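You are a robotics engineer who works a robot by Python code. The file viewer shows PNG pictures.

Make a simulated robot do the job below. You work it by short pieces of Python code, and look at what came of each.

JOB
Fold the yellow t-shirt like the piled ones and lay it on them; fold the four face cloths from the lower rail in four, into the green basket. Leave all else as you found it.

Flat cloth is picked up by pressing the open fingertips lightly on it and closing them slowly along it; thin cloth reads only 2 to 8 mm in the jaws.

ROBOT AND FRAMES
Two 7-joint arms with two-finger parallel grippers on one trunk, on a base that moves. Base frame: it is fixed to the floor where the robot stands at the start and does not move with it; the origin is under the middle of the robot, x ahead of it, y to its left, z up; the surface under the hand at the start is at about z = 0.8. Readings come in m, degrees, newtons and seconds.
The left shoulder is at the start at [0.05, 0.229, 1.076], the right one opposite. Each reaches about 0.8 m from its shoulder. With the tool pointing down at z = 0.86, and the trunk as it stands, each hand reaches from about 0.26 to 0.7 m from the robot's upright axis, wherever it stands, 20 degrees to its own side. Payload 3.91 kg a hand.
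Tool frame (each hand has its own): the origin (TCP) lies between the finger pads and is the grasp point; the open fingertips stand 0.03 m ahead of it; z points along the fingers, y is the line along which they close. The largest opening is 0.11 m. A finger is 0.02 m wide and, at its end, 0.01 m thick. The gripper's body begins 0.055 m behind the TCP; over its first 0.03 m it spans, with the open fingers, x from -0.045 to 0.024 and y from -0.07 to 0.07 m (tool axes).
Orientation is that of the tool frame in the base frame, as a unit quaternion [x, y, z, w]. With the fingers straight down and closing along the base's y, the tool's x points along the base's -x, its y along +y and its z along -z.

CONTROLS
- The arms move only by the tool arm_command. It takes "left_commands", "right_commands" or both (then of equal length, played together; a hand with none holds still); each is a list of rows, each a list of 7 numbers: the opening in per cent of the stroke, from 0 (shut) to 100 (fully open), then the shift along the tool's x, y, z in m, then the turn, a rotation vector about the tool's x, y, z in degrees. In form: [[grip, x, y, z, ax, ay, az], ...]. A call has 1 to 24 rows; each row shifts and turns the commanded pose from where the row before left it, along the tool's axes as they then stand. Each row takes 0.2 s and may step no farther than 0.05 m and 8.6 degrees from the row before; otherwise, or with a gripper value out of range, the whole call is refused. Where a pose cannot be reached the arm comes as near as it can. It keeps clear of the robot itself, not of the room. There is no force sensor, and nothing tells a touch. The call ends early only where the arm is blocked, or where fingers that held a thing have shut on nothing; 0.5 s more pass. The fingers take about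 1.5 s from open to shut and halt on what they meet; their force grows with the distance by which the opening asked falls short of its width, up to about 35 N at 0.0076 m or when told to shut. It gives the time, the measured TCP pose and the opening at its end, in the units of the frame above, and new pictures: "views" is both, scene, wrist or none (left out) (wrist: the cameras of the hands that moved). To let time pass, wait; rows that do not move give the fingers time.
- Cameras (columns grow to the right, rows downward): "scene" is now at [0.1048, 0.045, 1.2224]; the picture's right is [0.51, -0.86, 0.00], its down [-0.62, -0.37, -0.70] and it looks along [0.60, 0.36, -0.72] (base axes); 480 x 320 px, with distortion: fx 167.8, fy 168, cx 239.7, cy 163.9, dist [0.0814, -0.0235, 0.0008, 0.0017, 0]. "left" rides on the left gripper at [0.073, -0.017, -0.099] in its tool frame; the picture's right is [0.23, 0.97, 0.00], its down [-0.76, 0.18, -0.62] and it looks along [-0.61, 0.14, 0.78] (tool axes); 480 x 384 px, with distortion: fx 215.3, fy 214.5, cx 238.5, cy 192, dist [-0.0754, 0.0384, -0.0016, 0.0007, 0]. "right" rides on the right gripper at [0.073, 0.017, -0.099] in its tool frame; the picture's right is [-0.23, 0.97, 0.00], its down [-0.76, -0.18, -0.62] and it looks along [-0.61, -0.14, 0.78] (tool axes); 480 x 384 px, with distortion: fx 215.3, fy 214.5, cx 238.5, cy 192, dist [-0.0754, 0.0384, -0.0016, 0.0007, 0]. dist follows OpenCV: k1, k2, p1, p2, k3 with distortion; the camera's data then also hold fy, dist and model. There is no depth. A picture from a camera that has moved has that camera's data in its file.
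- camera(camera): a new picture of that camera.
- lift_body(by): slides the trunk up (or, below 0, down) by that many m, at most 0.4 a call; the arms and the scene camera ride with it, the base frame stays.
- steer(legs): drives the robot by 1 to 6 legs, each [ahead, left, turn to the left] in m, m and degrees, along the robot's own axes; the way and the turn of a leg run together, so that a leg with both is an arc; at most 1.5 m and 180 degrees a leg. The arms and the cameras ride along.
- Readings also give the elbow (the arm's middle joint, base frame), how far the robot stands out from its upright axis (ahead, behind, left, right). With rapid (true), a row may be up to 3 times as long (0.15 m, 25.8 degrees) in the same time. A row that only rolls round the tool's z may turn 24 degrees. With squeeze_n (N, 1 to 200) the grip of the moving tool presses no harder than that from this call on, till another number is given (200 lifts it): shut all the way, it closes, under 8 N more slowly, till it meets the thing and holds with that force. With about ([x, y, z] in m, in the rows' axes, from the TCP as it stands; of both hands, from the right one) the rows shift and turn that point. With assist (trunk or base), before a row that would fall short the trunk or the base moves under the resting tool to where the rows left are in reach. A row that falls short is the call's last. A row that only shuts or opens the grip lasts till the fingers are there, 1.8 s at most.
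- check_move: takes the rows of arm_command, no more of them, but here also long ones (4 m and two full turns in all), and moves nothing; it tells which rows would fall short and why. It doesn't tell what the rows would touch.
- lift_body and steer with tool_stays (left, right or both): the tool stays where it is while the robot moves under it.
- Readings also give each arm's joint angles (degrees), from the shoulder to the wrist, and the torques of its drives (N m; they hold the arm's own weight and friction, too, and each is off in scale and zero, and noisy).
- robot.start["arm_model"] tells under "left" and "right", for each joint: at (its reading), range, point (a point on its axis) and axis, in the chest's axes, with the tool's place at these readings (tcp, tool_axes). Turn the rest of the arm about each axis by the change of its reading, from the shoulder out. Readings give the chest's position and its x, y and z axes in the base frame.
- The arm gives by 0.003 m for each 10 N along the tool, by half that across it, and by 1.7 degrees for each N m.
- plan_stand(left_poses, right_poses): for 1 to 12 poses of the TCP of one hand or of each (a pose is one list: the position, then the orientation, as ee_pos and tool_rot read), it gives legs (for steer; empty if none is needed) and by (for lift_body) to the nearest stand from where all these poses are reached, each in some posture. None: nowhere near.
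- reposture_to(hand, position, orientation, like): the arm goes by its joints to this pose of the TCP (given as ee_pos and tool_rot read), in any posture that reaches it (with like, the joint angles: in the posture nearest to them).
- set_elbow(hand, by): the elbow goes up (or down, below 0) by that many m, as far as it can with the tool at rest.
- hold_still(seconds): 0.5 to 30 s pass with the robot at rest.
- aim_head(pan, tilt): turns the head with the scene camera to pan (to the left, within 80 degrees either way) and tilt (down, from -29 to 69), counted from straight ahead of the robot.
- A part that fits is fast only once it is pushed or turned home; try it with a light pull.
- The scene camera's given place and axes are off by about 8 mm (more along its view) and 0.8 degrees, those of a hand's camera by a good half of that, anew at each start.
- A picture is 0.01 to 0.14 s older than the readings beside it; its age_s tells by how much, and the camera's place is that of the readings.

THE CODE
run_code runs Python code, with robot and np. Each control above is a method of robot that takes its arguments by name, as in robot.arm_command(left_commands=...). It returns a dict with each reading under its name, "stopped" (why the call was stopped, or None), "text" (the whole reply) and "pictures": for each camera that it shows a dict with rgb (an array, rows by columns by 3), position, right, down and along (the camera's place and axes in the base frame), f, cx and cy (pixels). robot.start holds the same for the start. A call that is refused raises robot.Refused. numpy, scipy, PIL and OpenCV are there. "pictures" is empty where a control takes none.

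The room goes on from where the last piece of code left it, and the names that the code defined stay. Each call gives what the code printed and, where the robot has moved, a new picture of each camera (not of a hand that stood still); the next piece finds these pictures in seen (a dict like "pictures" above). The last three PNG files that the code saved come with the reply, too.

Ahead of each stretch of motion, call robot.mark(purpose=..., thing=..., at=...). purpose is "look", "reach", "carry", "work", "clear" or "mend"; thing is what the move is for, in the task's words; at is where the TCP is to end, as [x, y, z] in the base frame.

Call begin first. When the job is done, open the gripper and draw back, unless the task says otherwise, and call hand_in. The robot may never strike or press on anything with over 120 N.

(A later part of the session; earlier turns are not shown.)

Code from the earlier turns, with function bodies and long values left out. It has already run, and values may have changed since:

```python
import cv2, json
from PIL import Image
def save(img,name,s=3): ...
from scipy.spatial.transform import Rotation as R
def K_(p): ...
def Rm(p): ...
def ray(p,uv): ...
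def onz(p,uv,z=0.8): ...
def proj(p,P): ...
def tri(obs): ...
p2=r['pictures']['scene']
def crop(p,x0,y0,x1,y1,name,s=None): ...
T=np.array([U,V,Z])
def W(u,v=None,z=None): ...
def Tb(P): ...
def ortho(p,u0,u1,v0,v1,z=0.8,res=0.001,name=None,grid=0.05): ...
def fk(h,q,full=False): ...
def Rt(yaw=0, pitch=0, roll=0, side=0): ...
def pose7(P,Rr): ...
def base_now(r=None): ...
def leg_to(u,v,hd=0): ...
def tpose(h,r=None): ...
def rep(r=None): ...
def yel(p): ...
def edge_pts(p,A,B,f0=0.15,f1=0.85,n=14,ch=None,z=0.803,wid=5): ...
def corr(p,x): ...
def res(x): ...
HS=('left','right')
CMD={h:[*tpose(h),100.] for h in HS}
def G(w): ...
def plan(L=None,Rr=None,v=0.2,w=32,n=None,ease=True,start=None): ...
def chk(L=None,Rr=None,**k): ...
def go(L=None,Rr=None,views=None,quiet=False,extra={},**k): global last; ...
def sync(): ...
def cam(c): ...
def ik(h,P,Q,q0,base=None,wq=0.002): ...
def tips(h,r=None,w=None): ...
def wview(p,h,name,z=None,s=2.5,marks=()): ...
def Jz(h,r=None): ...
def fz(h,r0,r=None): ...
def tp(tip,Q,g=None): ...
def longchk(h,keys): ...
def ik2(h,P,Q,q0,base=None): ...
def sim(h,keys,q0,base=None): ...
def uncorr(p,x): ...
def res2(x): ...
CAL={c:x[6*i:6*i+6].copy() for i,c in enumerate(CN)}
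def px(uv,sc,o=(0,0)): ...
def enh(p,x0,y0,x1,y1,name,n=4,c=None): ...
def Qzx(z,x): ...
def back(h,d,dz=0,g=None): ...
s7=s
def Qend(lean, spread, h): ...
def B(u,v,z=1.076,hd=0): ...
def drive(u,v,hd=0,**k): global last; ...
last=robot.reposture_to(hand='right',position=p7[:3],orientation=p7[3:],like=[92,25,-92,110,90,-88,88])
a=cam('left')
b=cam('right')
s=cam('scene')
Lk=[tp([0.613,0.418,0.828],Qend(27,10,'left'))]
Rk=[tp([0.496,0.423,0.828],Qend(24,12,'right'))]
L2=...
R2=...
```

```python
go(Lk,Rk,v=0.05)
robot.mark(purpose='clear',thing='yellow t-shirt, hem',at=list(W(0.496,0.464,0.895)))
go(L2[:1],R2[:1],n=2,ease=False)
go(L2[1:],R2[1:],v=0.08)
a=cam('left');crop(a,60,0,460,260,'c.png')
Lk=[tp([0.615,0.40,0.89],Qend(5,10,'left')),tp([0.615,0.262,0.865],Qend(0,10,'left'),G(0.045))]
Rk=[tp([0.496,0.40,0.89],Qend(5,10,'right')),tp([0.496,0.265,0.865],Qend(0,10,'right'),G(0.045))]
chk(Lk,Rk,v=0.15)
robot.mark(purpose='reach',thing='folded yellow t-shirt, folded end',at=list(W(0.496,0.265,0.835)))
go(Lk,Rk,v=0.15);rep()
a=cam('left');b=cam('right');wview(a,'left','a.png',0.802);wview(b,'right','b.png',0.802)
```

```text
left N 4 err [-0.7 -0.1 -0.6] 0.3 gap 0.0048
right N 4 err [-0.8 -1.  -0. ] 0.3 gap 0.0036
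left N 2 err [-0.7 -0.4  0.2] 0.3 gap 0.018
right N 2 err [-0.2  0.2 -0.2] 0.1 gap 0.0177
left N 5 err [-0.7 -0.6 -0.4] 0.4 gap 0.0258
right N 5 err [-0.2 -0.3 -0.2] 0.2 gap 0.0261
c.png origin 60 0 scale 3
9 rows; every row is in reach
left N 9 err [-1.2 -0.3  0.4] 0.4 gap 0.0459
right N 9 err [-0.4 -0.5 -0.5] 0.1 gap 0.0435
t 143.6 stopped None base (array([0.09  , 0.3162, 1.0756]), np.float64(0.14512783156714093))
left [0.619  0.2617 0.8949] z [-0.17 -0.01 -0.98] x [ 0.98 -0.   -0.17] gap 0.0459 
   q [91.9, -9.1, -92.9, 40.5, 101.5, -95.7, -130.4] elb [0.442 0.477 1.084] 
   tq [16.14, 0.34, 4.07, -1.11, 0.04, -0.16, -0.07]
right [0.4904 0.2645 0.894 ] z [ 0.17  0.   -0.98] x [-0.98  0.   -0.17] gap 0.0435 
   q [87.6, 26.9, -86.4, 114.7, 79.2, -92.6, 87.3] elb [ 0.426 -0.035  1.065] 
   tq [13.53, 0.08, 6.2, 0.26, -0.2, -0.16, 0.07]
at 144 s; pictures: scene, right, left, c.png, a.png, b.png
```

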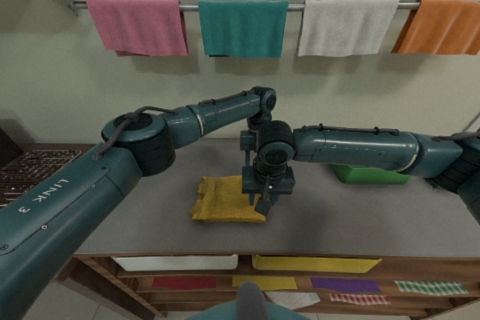

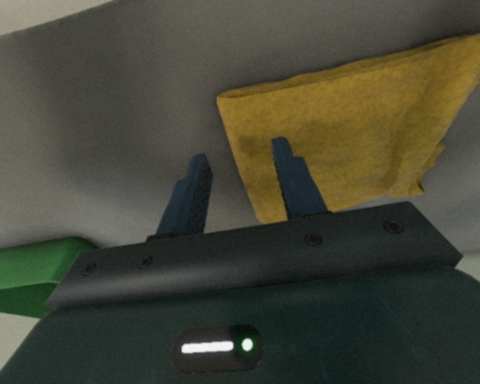

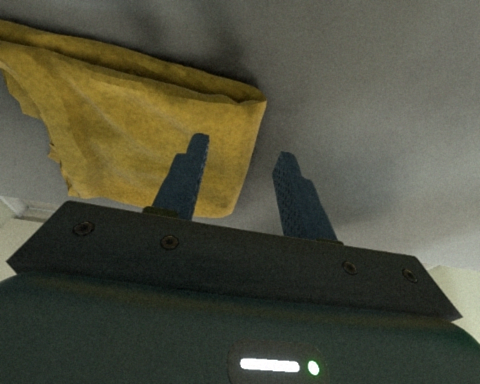

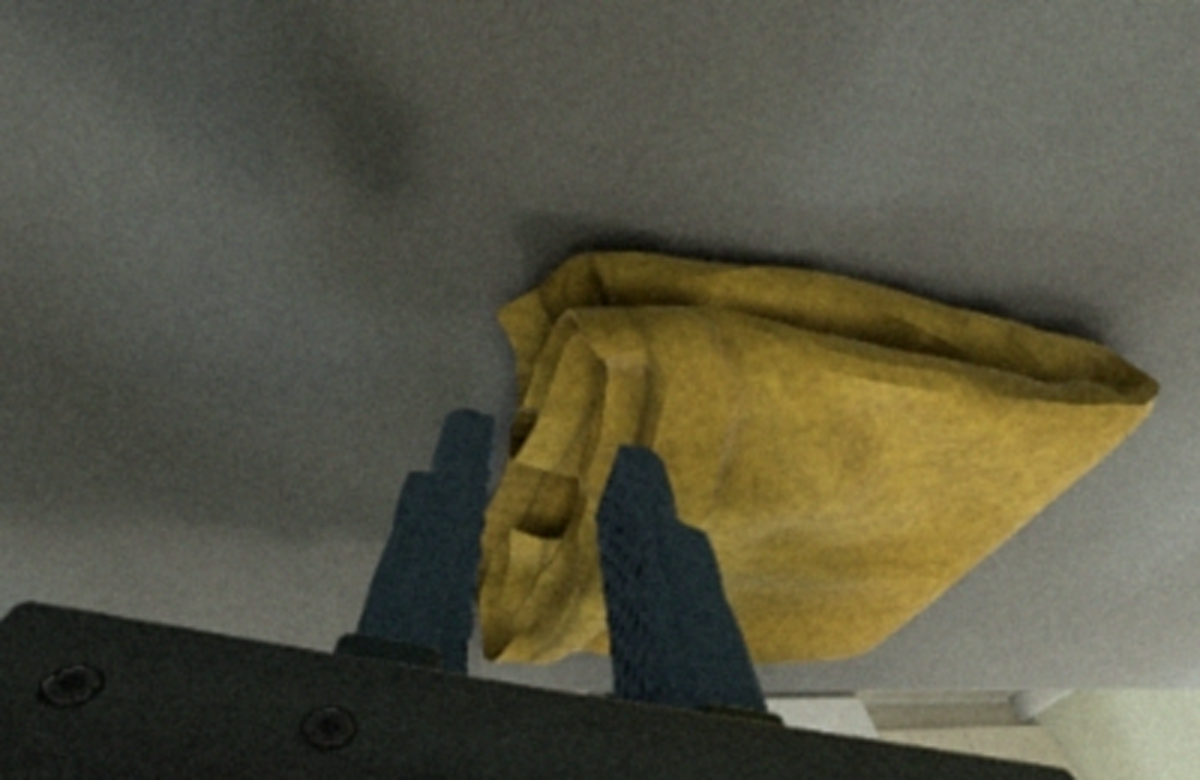

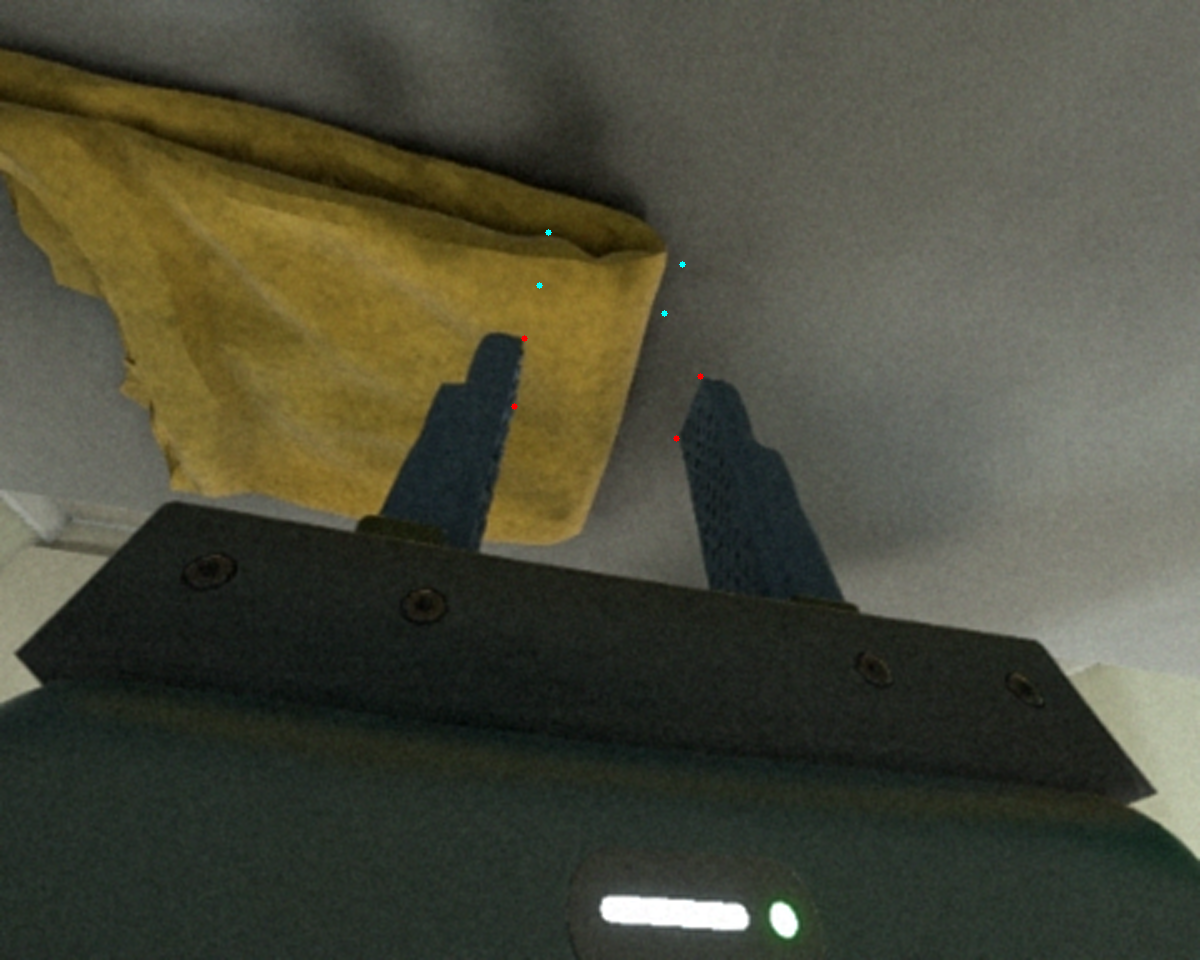

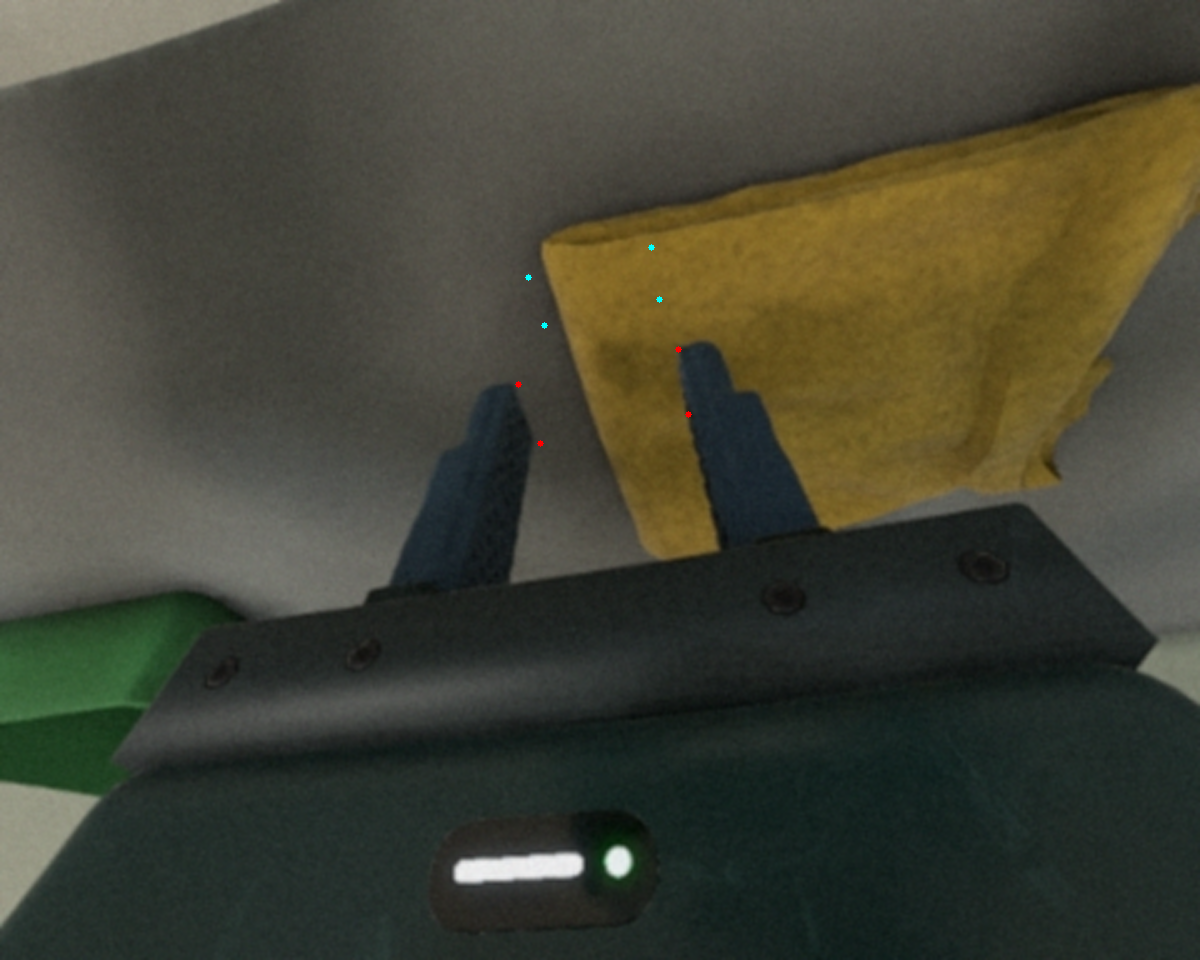

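```python
QL=Qend(-5,8,'left');QR=Qend(-6,12,'right')
tL=np.array([0.614,0.260,0.802]);tR=np.array([0.496,0.264,0.802])
chk([tp(tL,QL)],[tp(tR,QR)])
go([tp(tL+[0,0,0.03],QL,G(0.044))],[tp(tR+[0,0,0.03],QR,G(0.044))],v=0.08,quiet=True);r0=last
go([tp(tL,QL)],[tp(tR,QR)],v=0.05)
print([np.round(fz(h,r0),1) for h in HS])
a=cam('left');b=cam('right');crop(a,140,60,360,240,'a.png');crop(b,140,60,360,240,'b.png')
```

```text
4 rows; every row is in reach
left N 5 err [-1.2 -0.3  2.3] 0.3 gap 0.0459
right N 5 err [-0.5  0.4  3.1] 0.4 gap 0.0435
[array([ 0.6, -0.7,  2.8]), array([ 1. , -0.6,  7.8])]
a.png origin 140 60 scale 5
b.png origin 140 60 scale 5
at 146 s; pictures: scene, right, left, a.png, b.png
```

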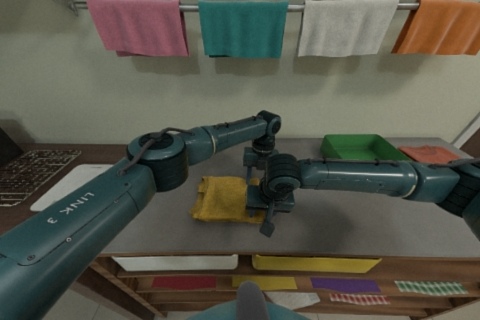

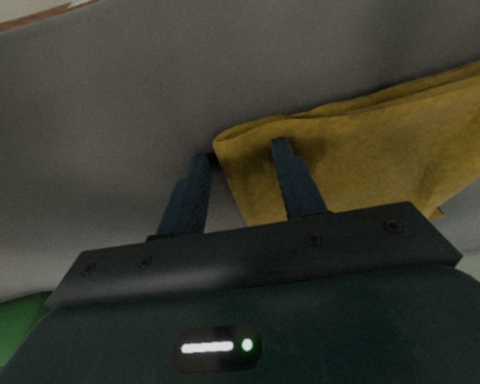

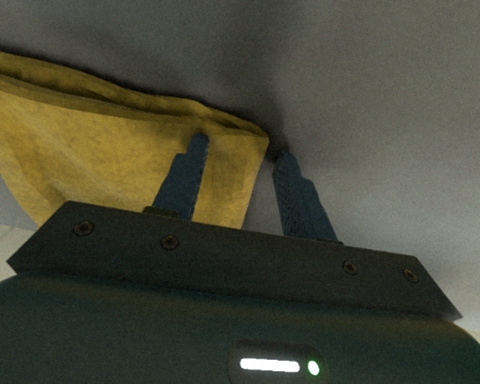

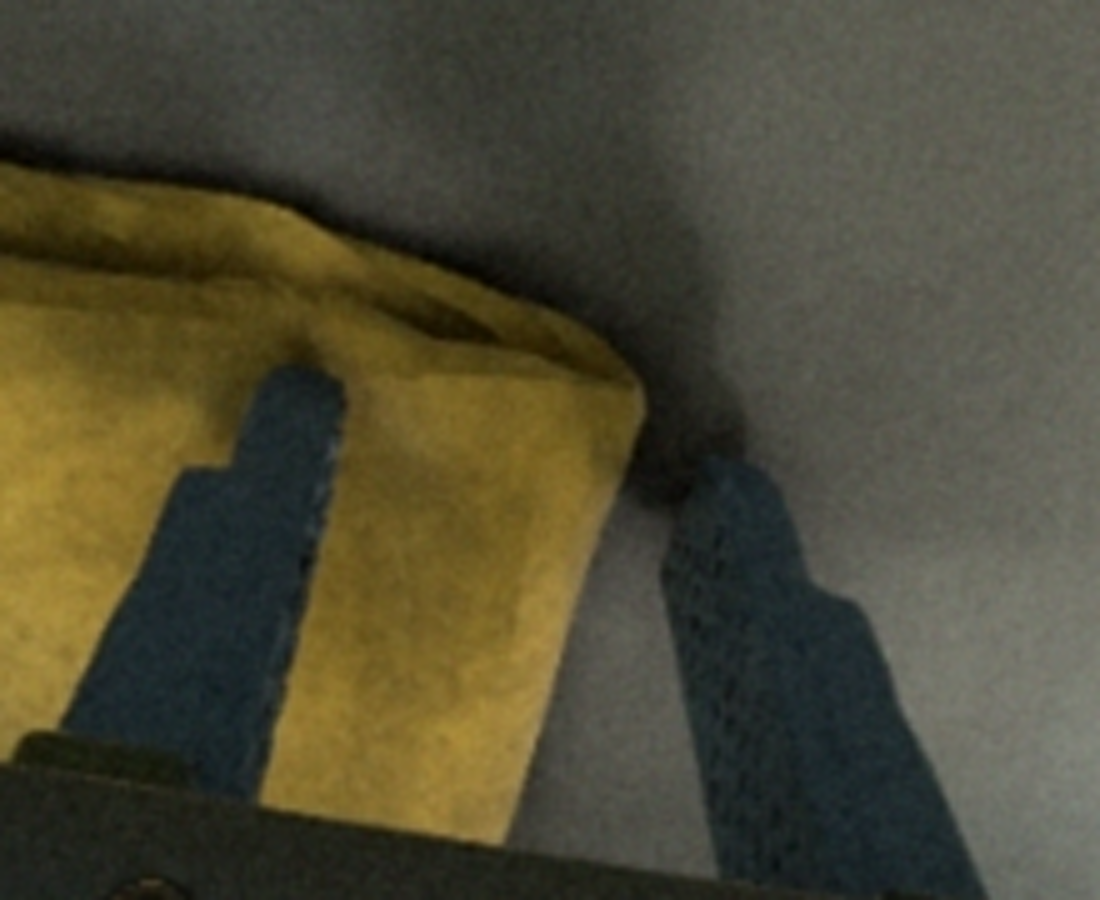

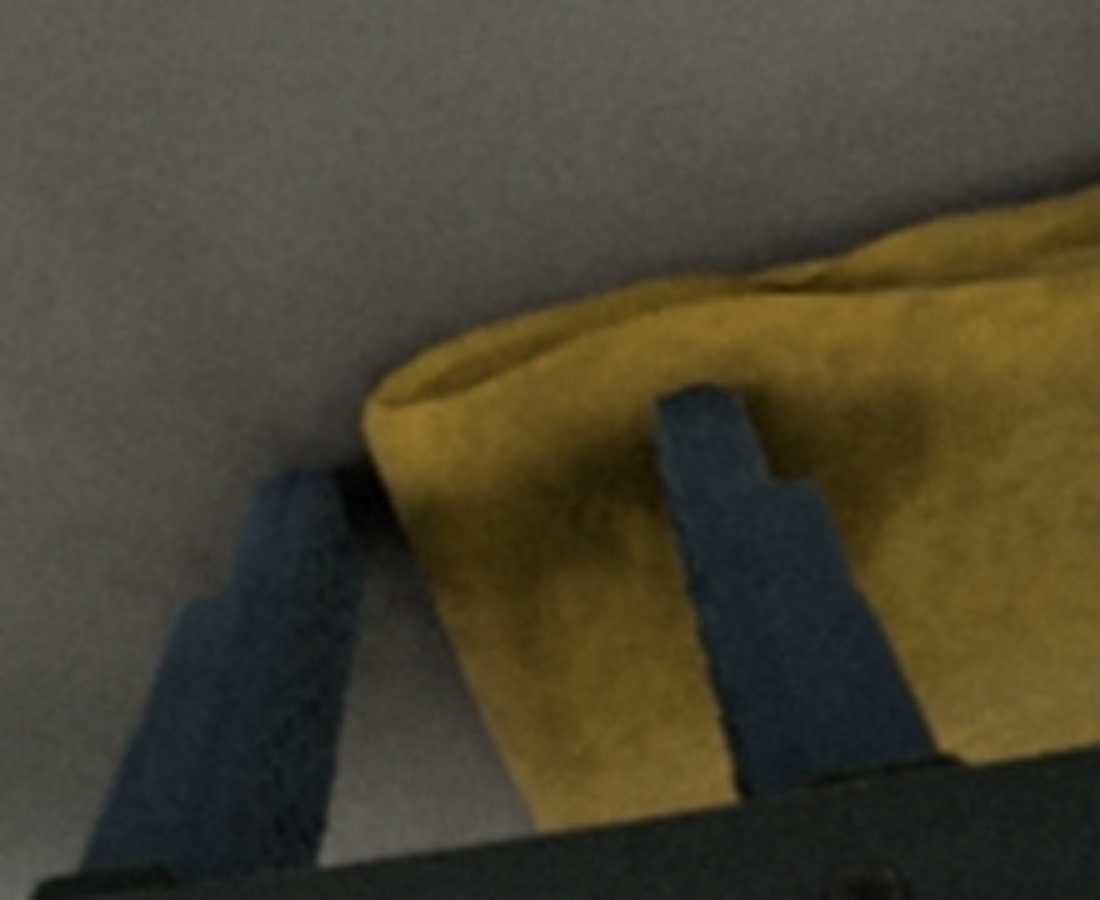

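```python
robot.mark(purpose='carry',thing='folded yellow t-shirt to the pile',at=list(W(0.62,-0.46,0.88)))
go([tp(tL+[0,0.016,-0.0015],QL,0)],[tp(tR+[0,0.016,-0.0005],QR,0)],n=8,ease=False)
a=cam('left');b=cam('right');crop(a,140,60,360,240,'c.png')
Lk=[tp([0.614,0.288,0.85],Qend(-8,10,'left')),tp([0.614,0.34,0.95],Qend(-6,10,'left')),tp([0.614,0.37,1.03],Qend(0,10,'left'))]
Rk=[tp([0.496,0.292,0.85],Qend(-8,10,'right')),tp([0.496,0.344,0.95],Qend(-6,10,'right')),tp([0.496,0.374,1.03],Qend(0,10,'right'))]
chk(Lk,Rk,v=0.1)
go(Lk,Rk,v=0.1);rep()
a=cam('left');b=cam('right');s=cam('scene');crop(s,120,60,360,260,'a.png')
```

```text
left N 8 err [-2.3 -3.4  4.2] 0.5 gap 0.0087
right N 8 err [-0.5 -2.1  4.4] 0.5 gap 0.0084
c.png origin 140 60 scale 5
15 rows; every row is in reach
left N 15 err [-0.2  1.  -0.5] 0.5 gap 0.0078
right N 15 err [-1.2 -0.5 -0.7] 0.4 gap 0.0072
t 152.2 stopped None base (array([0.0901, 0.3162, 1.0753]), np.float64(0.14512783156714093))
left [0.619 0.371 1.059] z [-0.17 -0.01 -0.98] x [ 0.98 -0.01 -0.17] gap 0.0078 
   q [108.8, 7.3, -90.8, 51.3, 111.5, -109.5, -133.0] elb [0.433 0.566 1.175] 
   tq [16.37, 1.49, 4.76, -1.47, 0.03, -0.16, 0.0]
right [0.4896 0.3735 1.0588] z [ 0.18  0.   -0.98] x [-0.98  0.01 -0.18] gap 0.0072 
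   q [110.3, 5.2, -81.0, 90.4, 100.2, -99.7, 87.4] elb [0.431 0.08  1.186] 
   tq [12.96, 2.39, 5.95, -1.0, -0.17, -0.02, 0.05]
a.png origin 120 60 scale 5
at 153 s; pictures: scene, right, left, c.png, a.png
```

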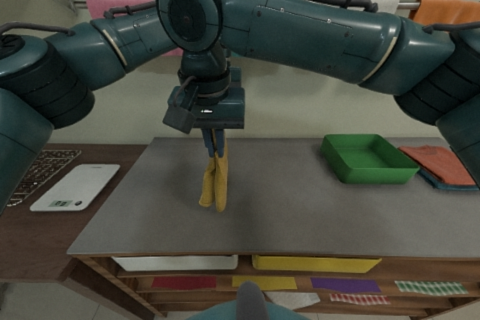

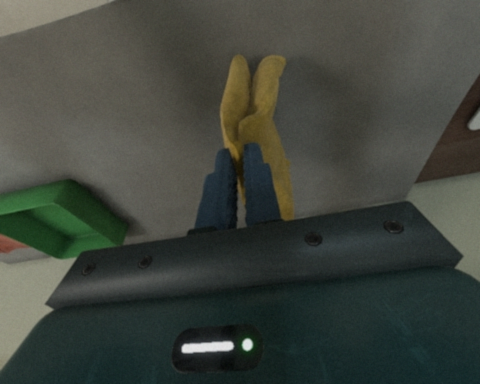

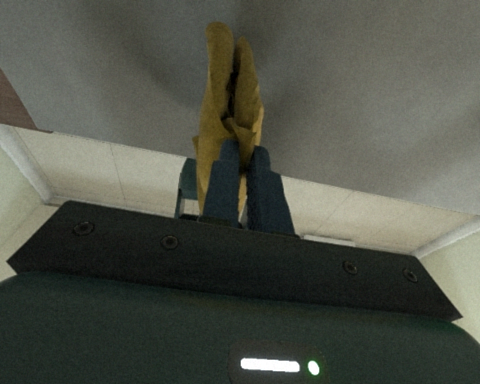

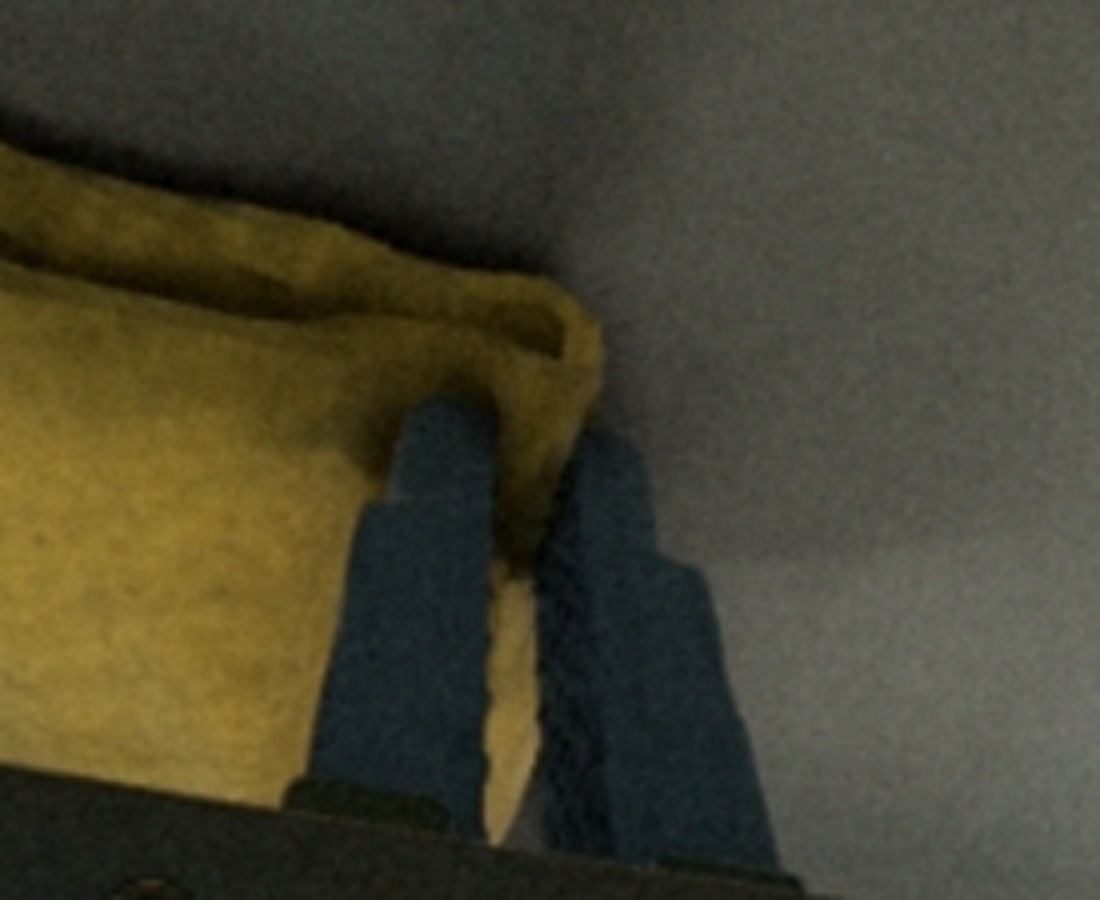

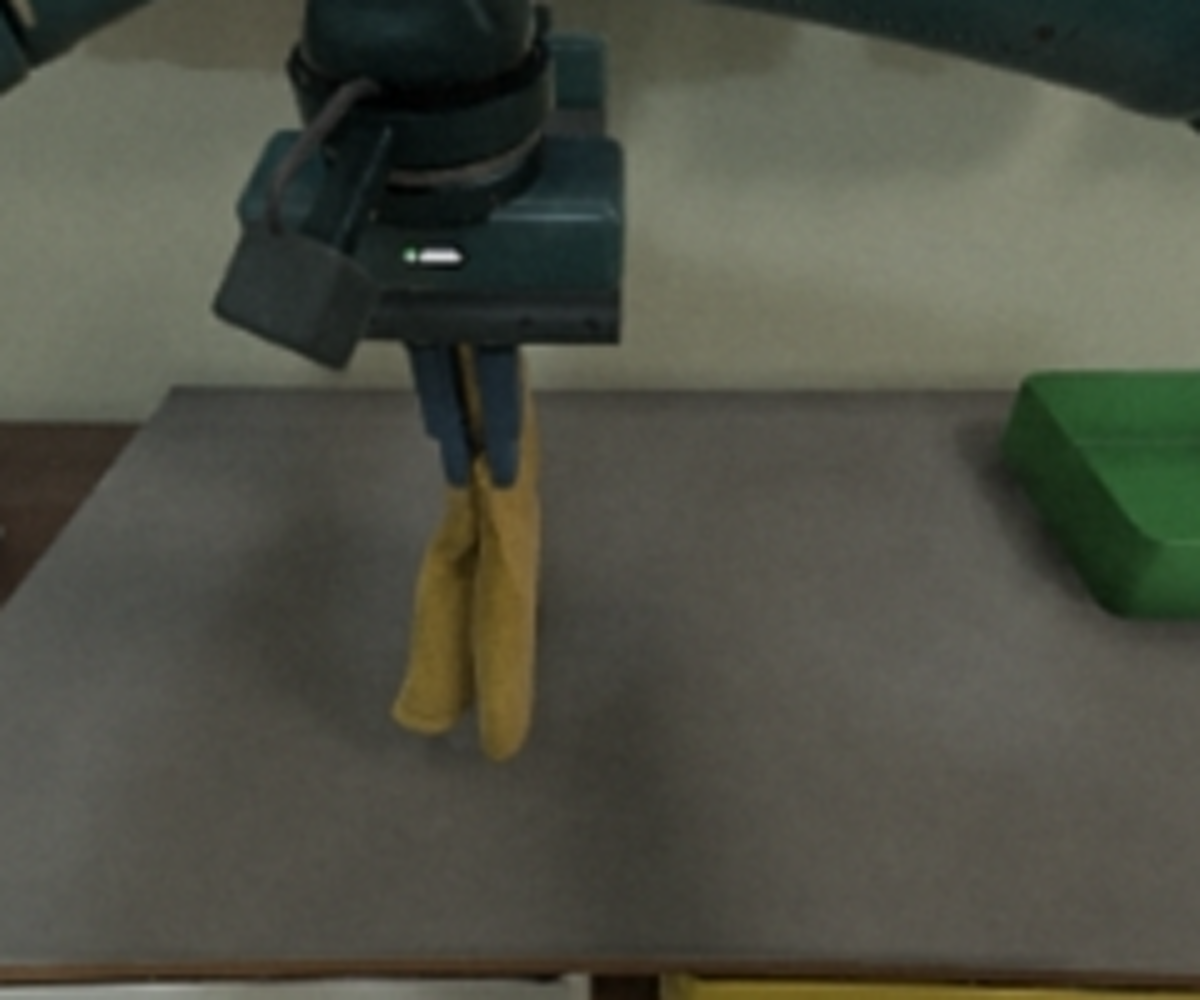

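```python
p2c=corr(p2,CAL['scene'])
for n,u2,u7 in[('nearR',(700,357),(1268,258)),('nearL',(468,464),(1062,271)),('collarR',(500,238),(1062,126))]:
    X,e=tri([(p2c,px(u2,8,(170,110))),(s7,px(u7,4,(120,110)))]);print(n,Tb(X),e)
ortho(s7,0.55,0.9,-0.56,-0.25,z=0.838,res=0.0004,name='a.png',grid=0.02);ortho(p2c,0.55,0.9,-0.56,-0.25,z=0.838,res=0.0004,name='b.png',grid=0.02)
def tipc(h): return CMD[h][0]+CMD[h][1].apply([0,0,0.03])
c=(tipc('left')+tipc('right'))/2
Lk=[];Rk=[]
for f in(0.25,0.5,0.75,1):
    Rz=R.from_euler('z',90*f-2.3*f,degrees=True);Ry=R.from_euler('y',-15*f,degrees=True);cc=c+np.array([0.53-c[0],0.316-c[1],0.015])*f
    Lk.append(tp(cc+Rz.apply(tipc('left')-c),Ry*Rz*CMD['left'][1]));Rk.append(tp(cc+Rz.apply(tipc('right')-c),Ry*Rz*CMD['right'][1]))
chk(Lk,Rk,v=0.1,w=30)
go(Lk,Rk,v=0.1,w=30);rep();print(tipc('left'),tipc('right'))
```

```text
nearR [ 0.6237 -0.4953  0.8312] [array([-0. , -0.2]), array([-0.1,  0.3])]
nearL [ 0.6168 -0.3343  0.8212] [array([-0. , -0.1]), array([-0. ,  0.1])]
collarR [ 0.875 -0.509  0.798] [array([-0.1, -0.4]), array([-0.2,  0.5])]
17 rows; every row is in reach
left N 17 err [ 0.1  1.1 -0.4] 0.3 gap 0.0072
right N 17 err [-2.3 -0.4 -0.6] 0.4 gap 0.0069
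t 156.8 stopped None base (array([0.0898, 0.3163, 1.0763]), np.float64(0.14512783156714093))
left [0.527  0.3812 1.0732] z [ 0.25 -0.18 -0.95] x [ 0.09  0.98 -0.16] gap 0.0072 
   q [120.6, 32.0, -93.6, 104.3, 107.6, -81.8, -21.0] elb [0.375 0.694 1.214] 
   tq [11.54, 0.68, 5.99, -3.35, -0.22, 0.0, -0.04]
right [0.5155 0.2515 1.0729] z [ 0.26  0.18 -0.95] x [ 0.   -0.98 -0.18] gap 0.0069 
   q [102.5, 31.1, -70.9, 107.6, 95.4, -97.5, -10.2] elb [ 0.408 -0.056  1.142] 
   tq [13.2, 0.08, 5.71, -1.03, -0.33, -0.07, 0.06]
[0.5344 0.3749 1.045 ] [0.5256 0.2571 1.045 ]
at 157 s; pictures: scene, right, left, a.png, b.png
```

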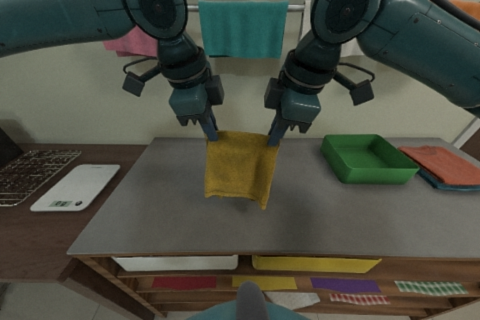

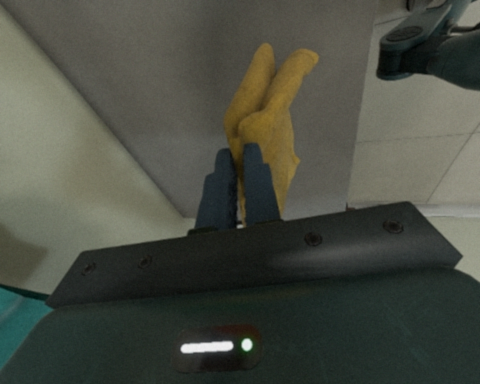

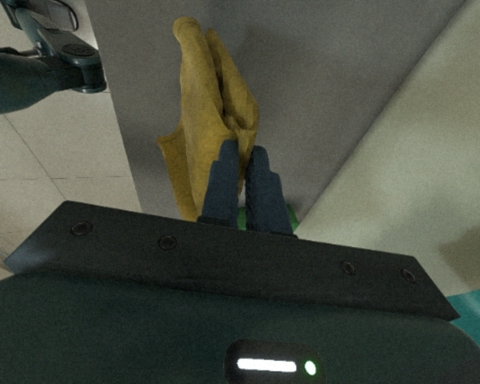

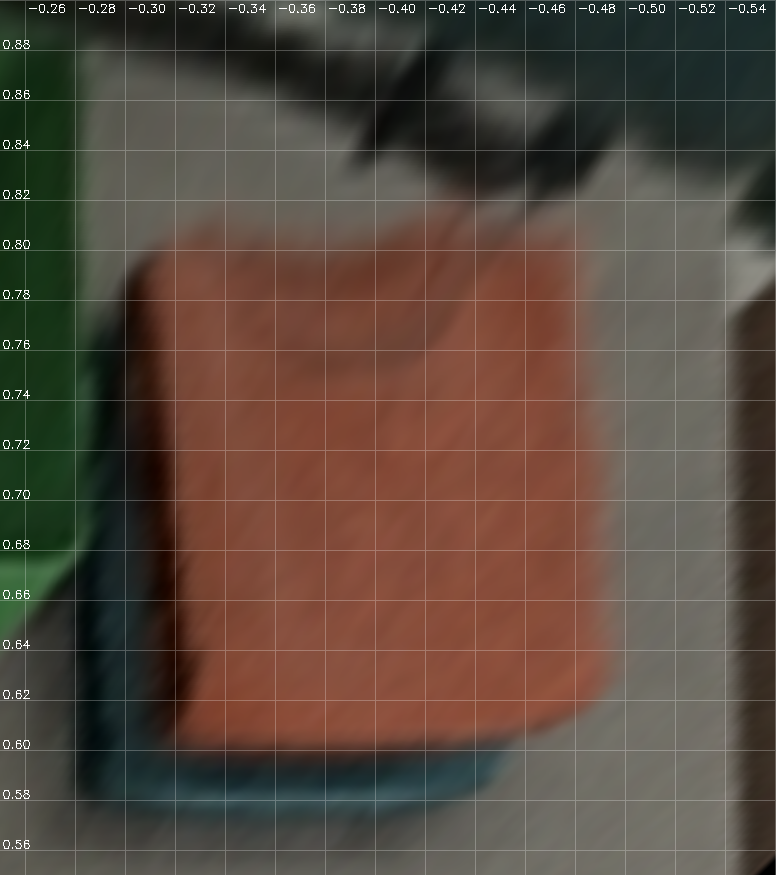

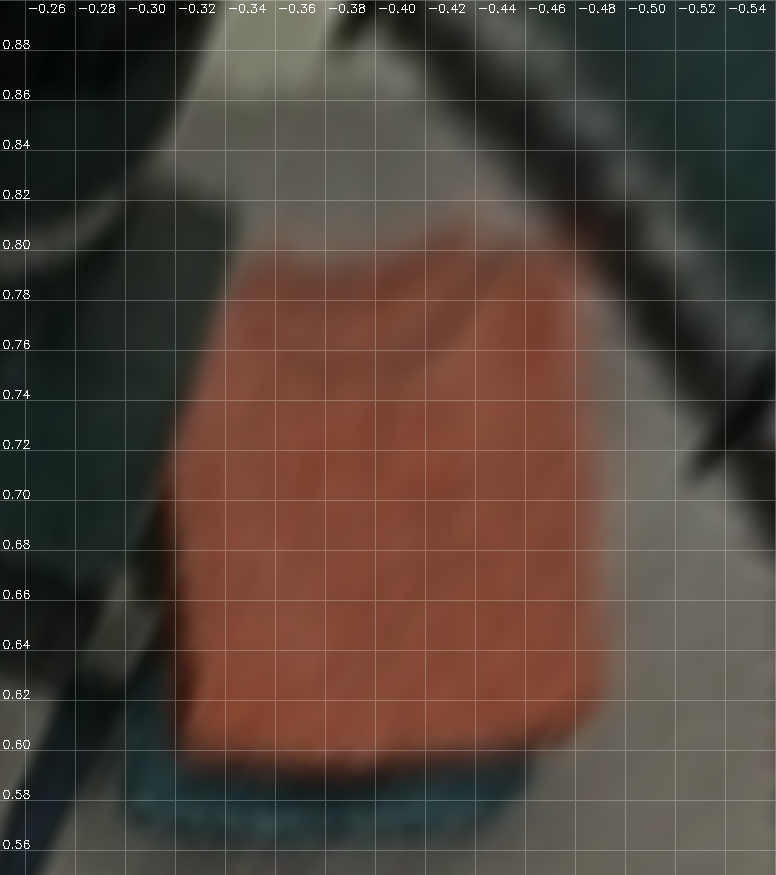

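```python
drive(0.09,-0.405);rep()
s=cam('scene');a=cam('left');b=cam('right');crop(s,130,60,370,260,'a.png')
ortho(b,0.5,0.92,-0.6,-0.2,z=0.833,res=0.0005,name='b.png',grid=0.02);ortho(a,0.5,0.92,-0.6,-0.2,z=0.833,res=0.0005,name='c.png',grid=0.02);
```

```text
base (array([ 0.0949, -0.4254,  1.0763]), np.float64(0.6778315935682535)) None
t 164.1 stopped None base (array([ 0.0949, -0.4254,  1.0763]), np.float64(0.6778315935682535))
left [ 0.5313 -0.3565  1.0733] z [ 0.25 -0.17 -0.95] x [ 0.08  0.98 -0.16] gap 0.0072 
   q [120.5, 32.0, -93.6, 104.2, 107.7, -81.8, -21.0] elb [ 0.376 -0.045  1.214] 
   tq [12.04, 0.31, 5.82, -3.2, -0.27, 0.01, 0.02]
right [ 0.5217 -0.4862  1.0723] z [ 0.26  0.18 -0.95] x [ 0.01 -0.98 -0.19] gap 0.0069 
   q [102.5, 31.1, -71.0, 107.5, 95.3, -97.5, -10.2] elb [ 0.417 -0.794  1.142] 
   tq [13.02, 0.35, 5.89, -1.0, -0.3, -0.03, 0.0]
a.png origin 130 60 scale 5
at 165 s; pictures: scene, right, left, a.png, b.png, c.png
```

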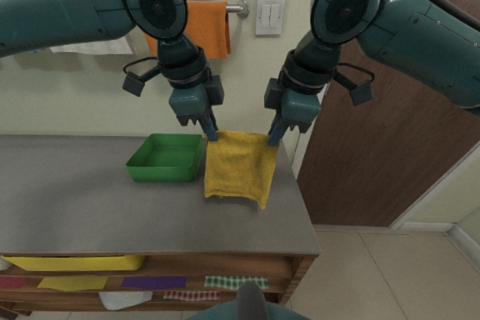

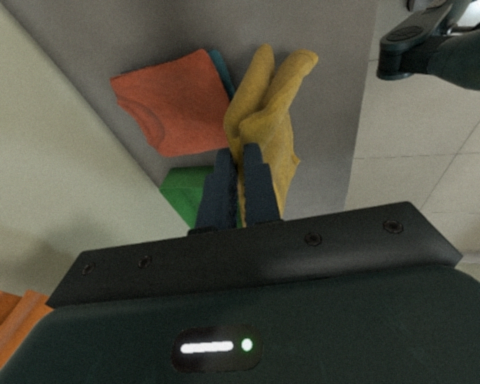

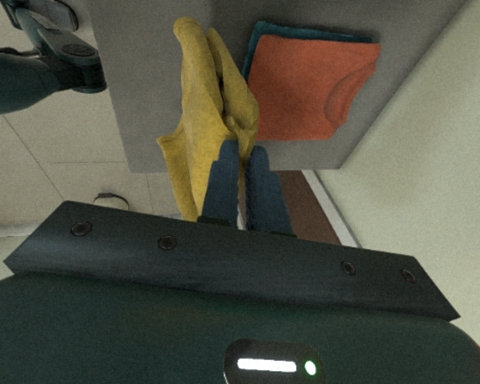

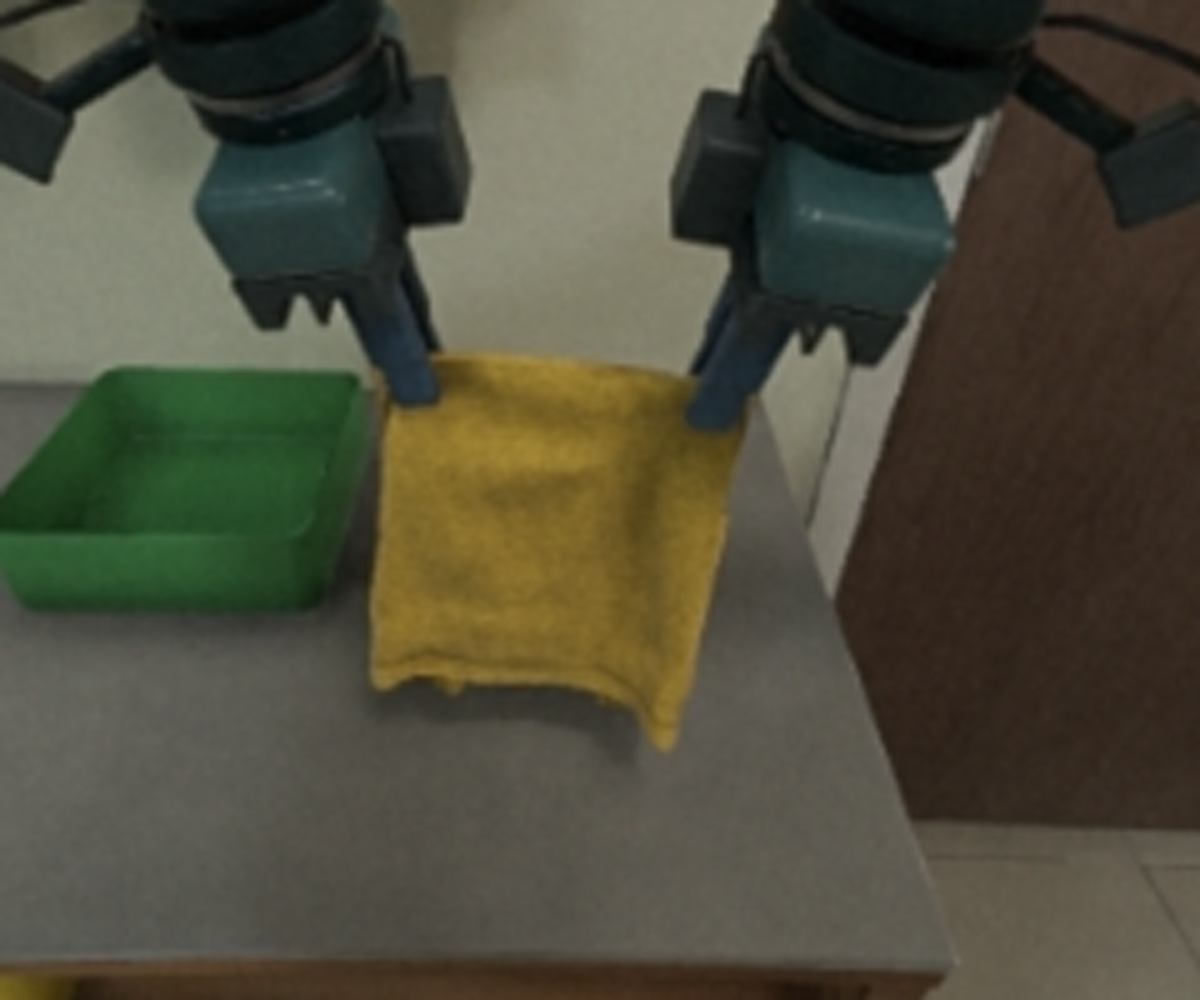

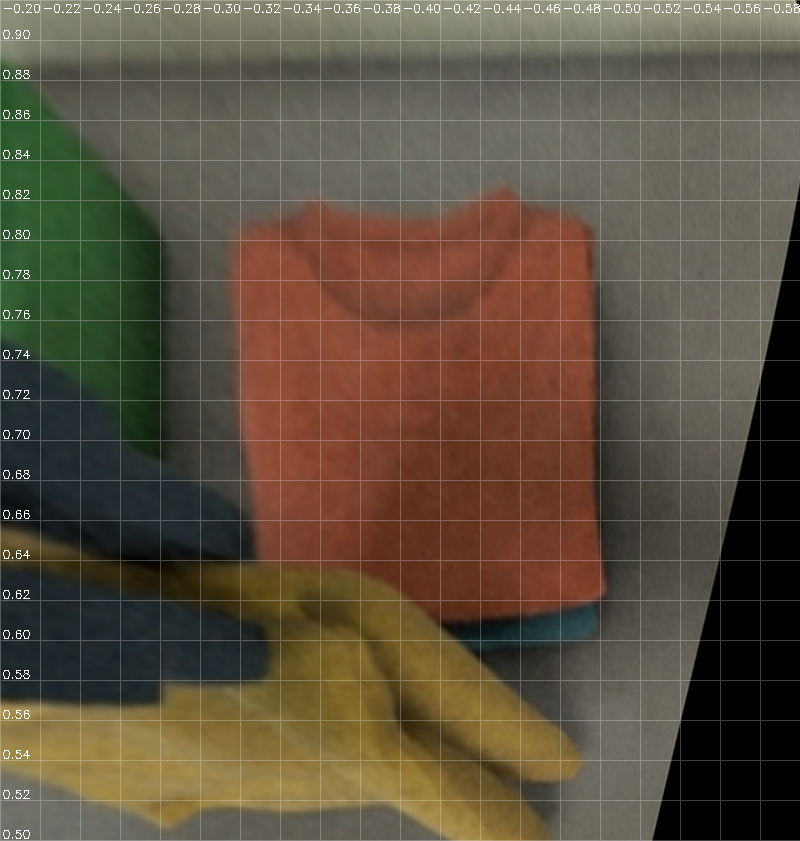

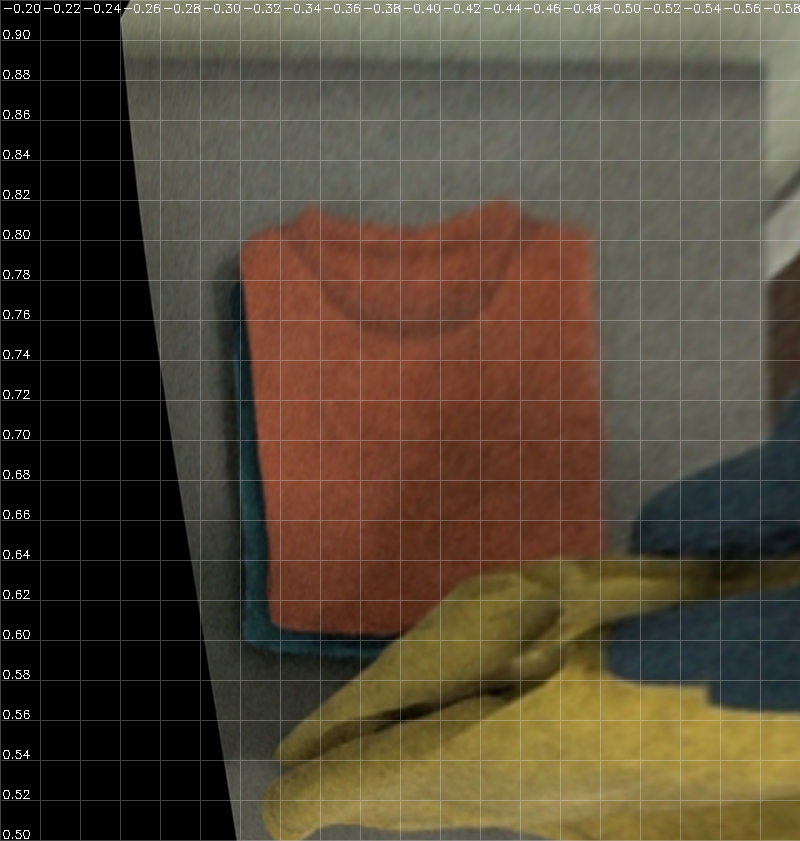

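```python
def pair(u,v,z,pitch,yaw=3.,half=0.059,spread=10,g=None):
    Rz=R.from_euler('z',yaw,degrees=True);Ry=R.from_euler('y',-pitch,degrees=True);c=np.array([u,v,z])
    return (tp(c+Rz.apply([0,half,0]),Rz*Ry*Rt(side=-spread,roll=90),g),tp(c+Rz.apply([0,-half,0]),Rz*Ry*Rt(side=spread,roll=-90),g))
def pairs(lst,**k):
    p=[pair(*a,**k) for a in lst];return [a[0] for a in p],[a[1] for a in p]
Lk,Rk=pairs([(0.62,-0.415,1.055,30),(0.80,-0.407,1.04,52)])
chk(Lk,Rk,v=0.12)
go(Lk,Rk,v=0.12);rep()
s=cam('scene');a=cam('left');b=cam('right');crop(s,160,40,340,220,'a.png')
def side(p,v,u0,u1,z0,z1,name,res=0.0005,grid=0.02):
    us=np.arange(u0,u1,res);zs=np.arange(z1,z0,-res);uu,zz=np.meshgrid(us,zs)
    P=np.stack([uu,np.full_like(uu,v),zz],-1).reshape(-1,3)@T
    c=(P-np.array(p['position']))@Rm(p).T;x=c[:,0]/c[:,2];y=c[:,1]/c[:,2];r2=x*x+y*y;k1,k2,q1,q2,k3=p['dist'];f=1+k1*r2+k2*r2*r2
    mx=(x*f+2*q1*x*y+q2*(r2+2*x*x))*p['f']+p['cx'];my=(y*f+q1*(r2+2*y*y)+2*q2*x*y)*p['fy']+p['cy'];mx[(c[:,2]<0.01)|(r2>3.3)]=-10
    im=cv2.remap(p['rgb'],mx.reshape(uu.shape).astype('f4'),my.reshape(uu.shape).astype('f4'),cv2.INTER_CUBIC);ov=im.copy()
    for u in np.arange(np.ceil(u0/grid),u1/grid)*grid: x_=int((u-u0)/res);cv2.line(ov,(x_,0),(x_,im.shape[0]),(255,255,255),1);cv2.putText(im,'%.2f'%u,(x_+2,12),0,0.4,(255,255,255),1)
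    for z in np.arange(np.ceil(z0/grid),z1/grid)*grid: y_=int((z1-z)/res);cv2.line(ov,(0,y_),(im.shape[1],y_),(255,255,255),1);cv2.putText(im,'%.2f'%z,(2,y_-2),0,0.4,(255,255,255),1)
    Image.fromarray(cv2.addWeighted(im,0.75,ov,0.25,0)).save(name)
side(a,-0.32,0.6,0.95,0.78,1.08,'b.png');side(b,-0.493,0.6,0.95,0.78,1.08,'c.png')
```

```text
13 rows; every row is in reach
left N 13 err [-0.8  0.8 -0.3] 0.4 gap 0.0072
right N 13 err [-0.5  1.9 -0.7] 0.2 gap 0.0066
t 167.8 stopped None base (array([ 0.0946, -0.4245,  1.0771]), np.float64(0.683243042746934))
left [ 0.7726 -0.3433  1.0579] z [ 0.78 -0.14 -0.61] x [ 0.09  0.99 -0.11] gap 0.0072 
   q [109.3, 21.6, -102.8, 75.5, 67.6, -52.8, -26.3] elb [ 0.421 -0.096  1.17 ] 
   tq [16.47, 0.54, 6.11, -2.88, -0.74, 0.2, -0.04]
right [ 0.7796 -0.4705  1.0575] z [ 0.76  0.22 -0.61] x [ 0.19 -0.98 -0.11] gap 0.0066 
   q [94.7, 19.7, -79.3, 72.3, 56.9, -61.7, -39.7] elb [ 0.446 -0.735  1.105] 
   tq [17.42, 1.57, 6.18, 0.48, -0.8, 0.35, 0.07]
a.png origin 160 40 scale 5
at 168 s; pictures: scene, right, left, a.png, b.png, c.png
```

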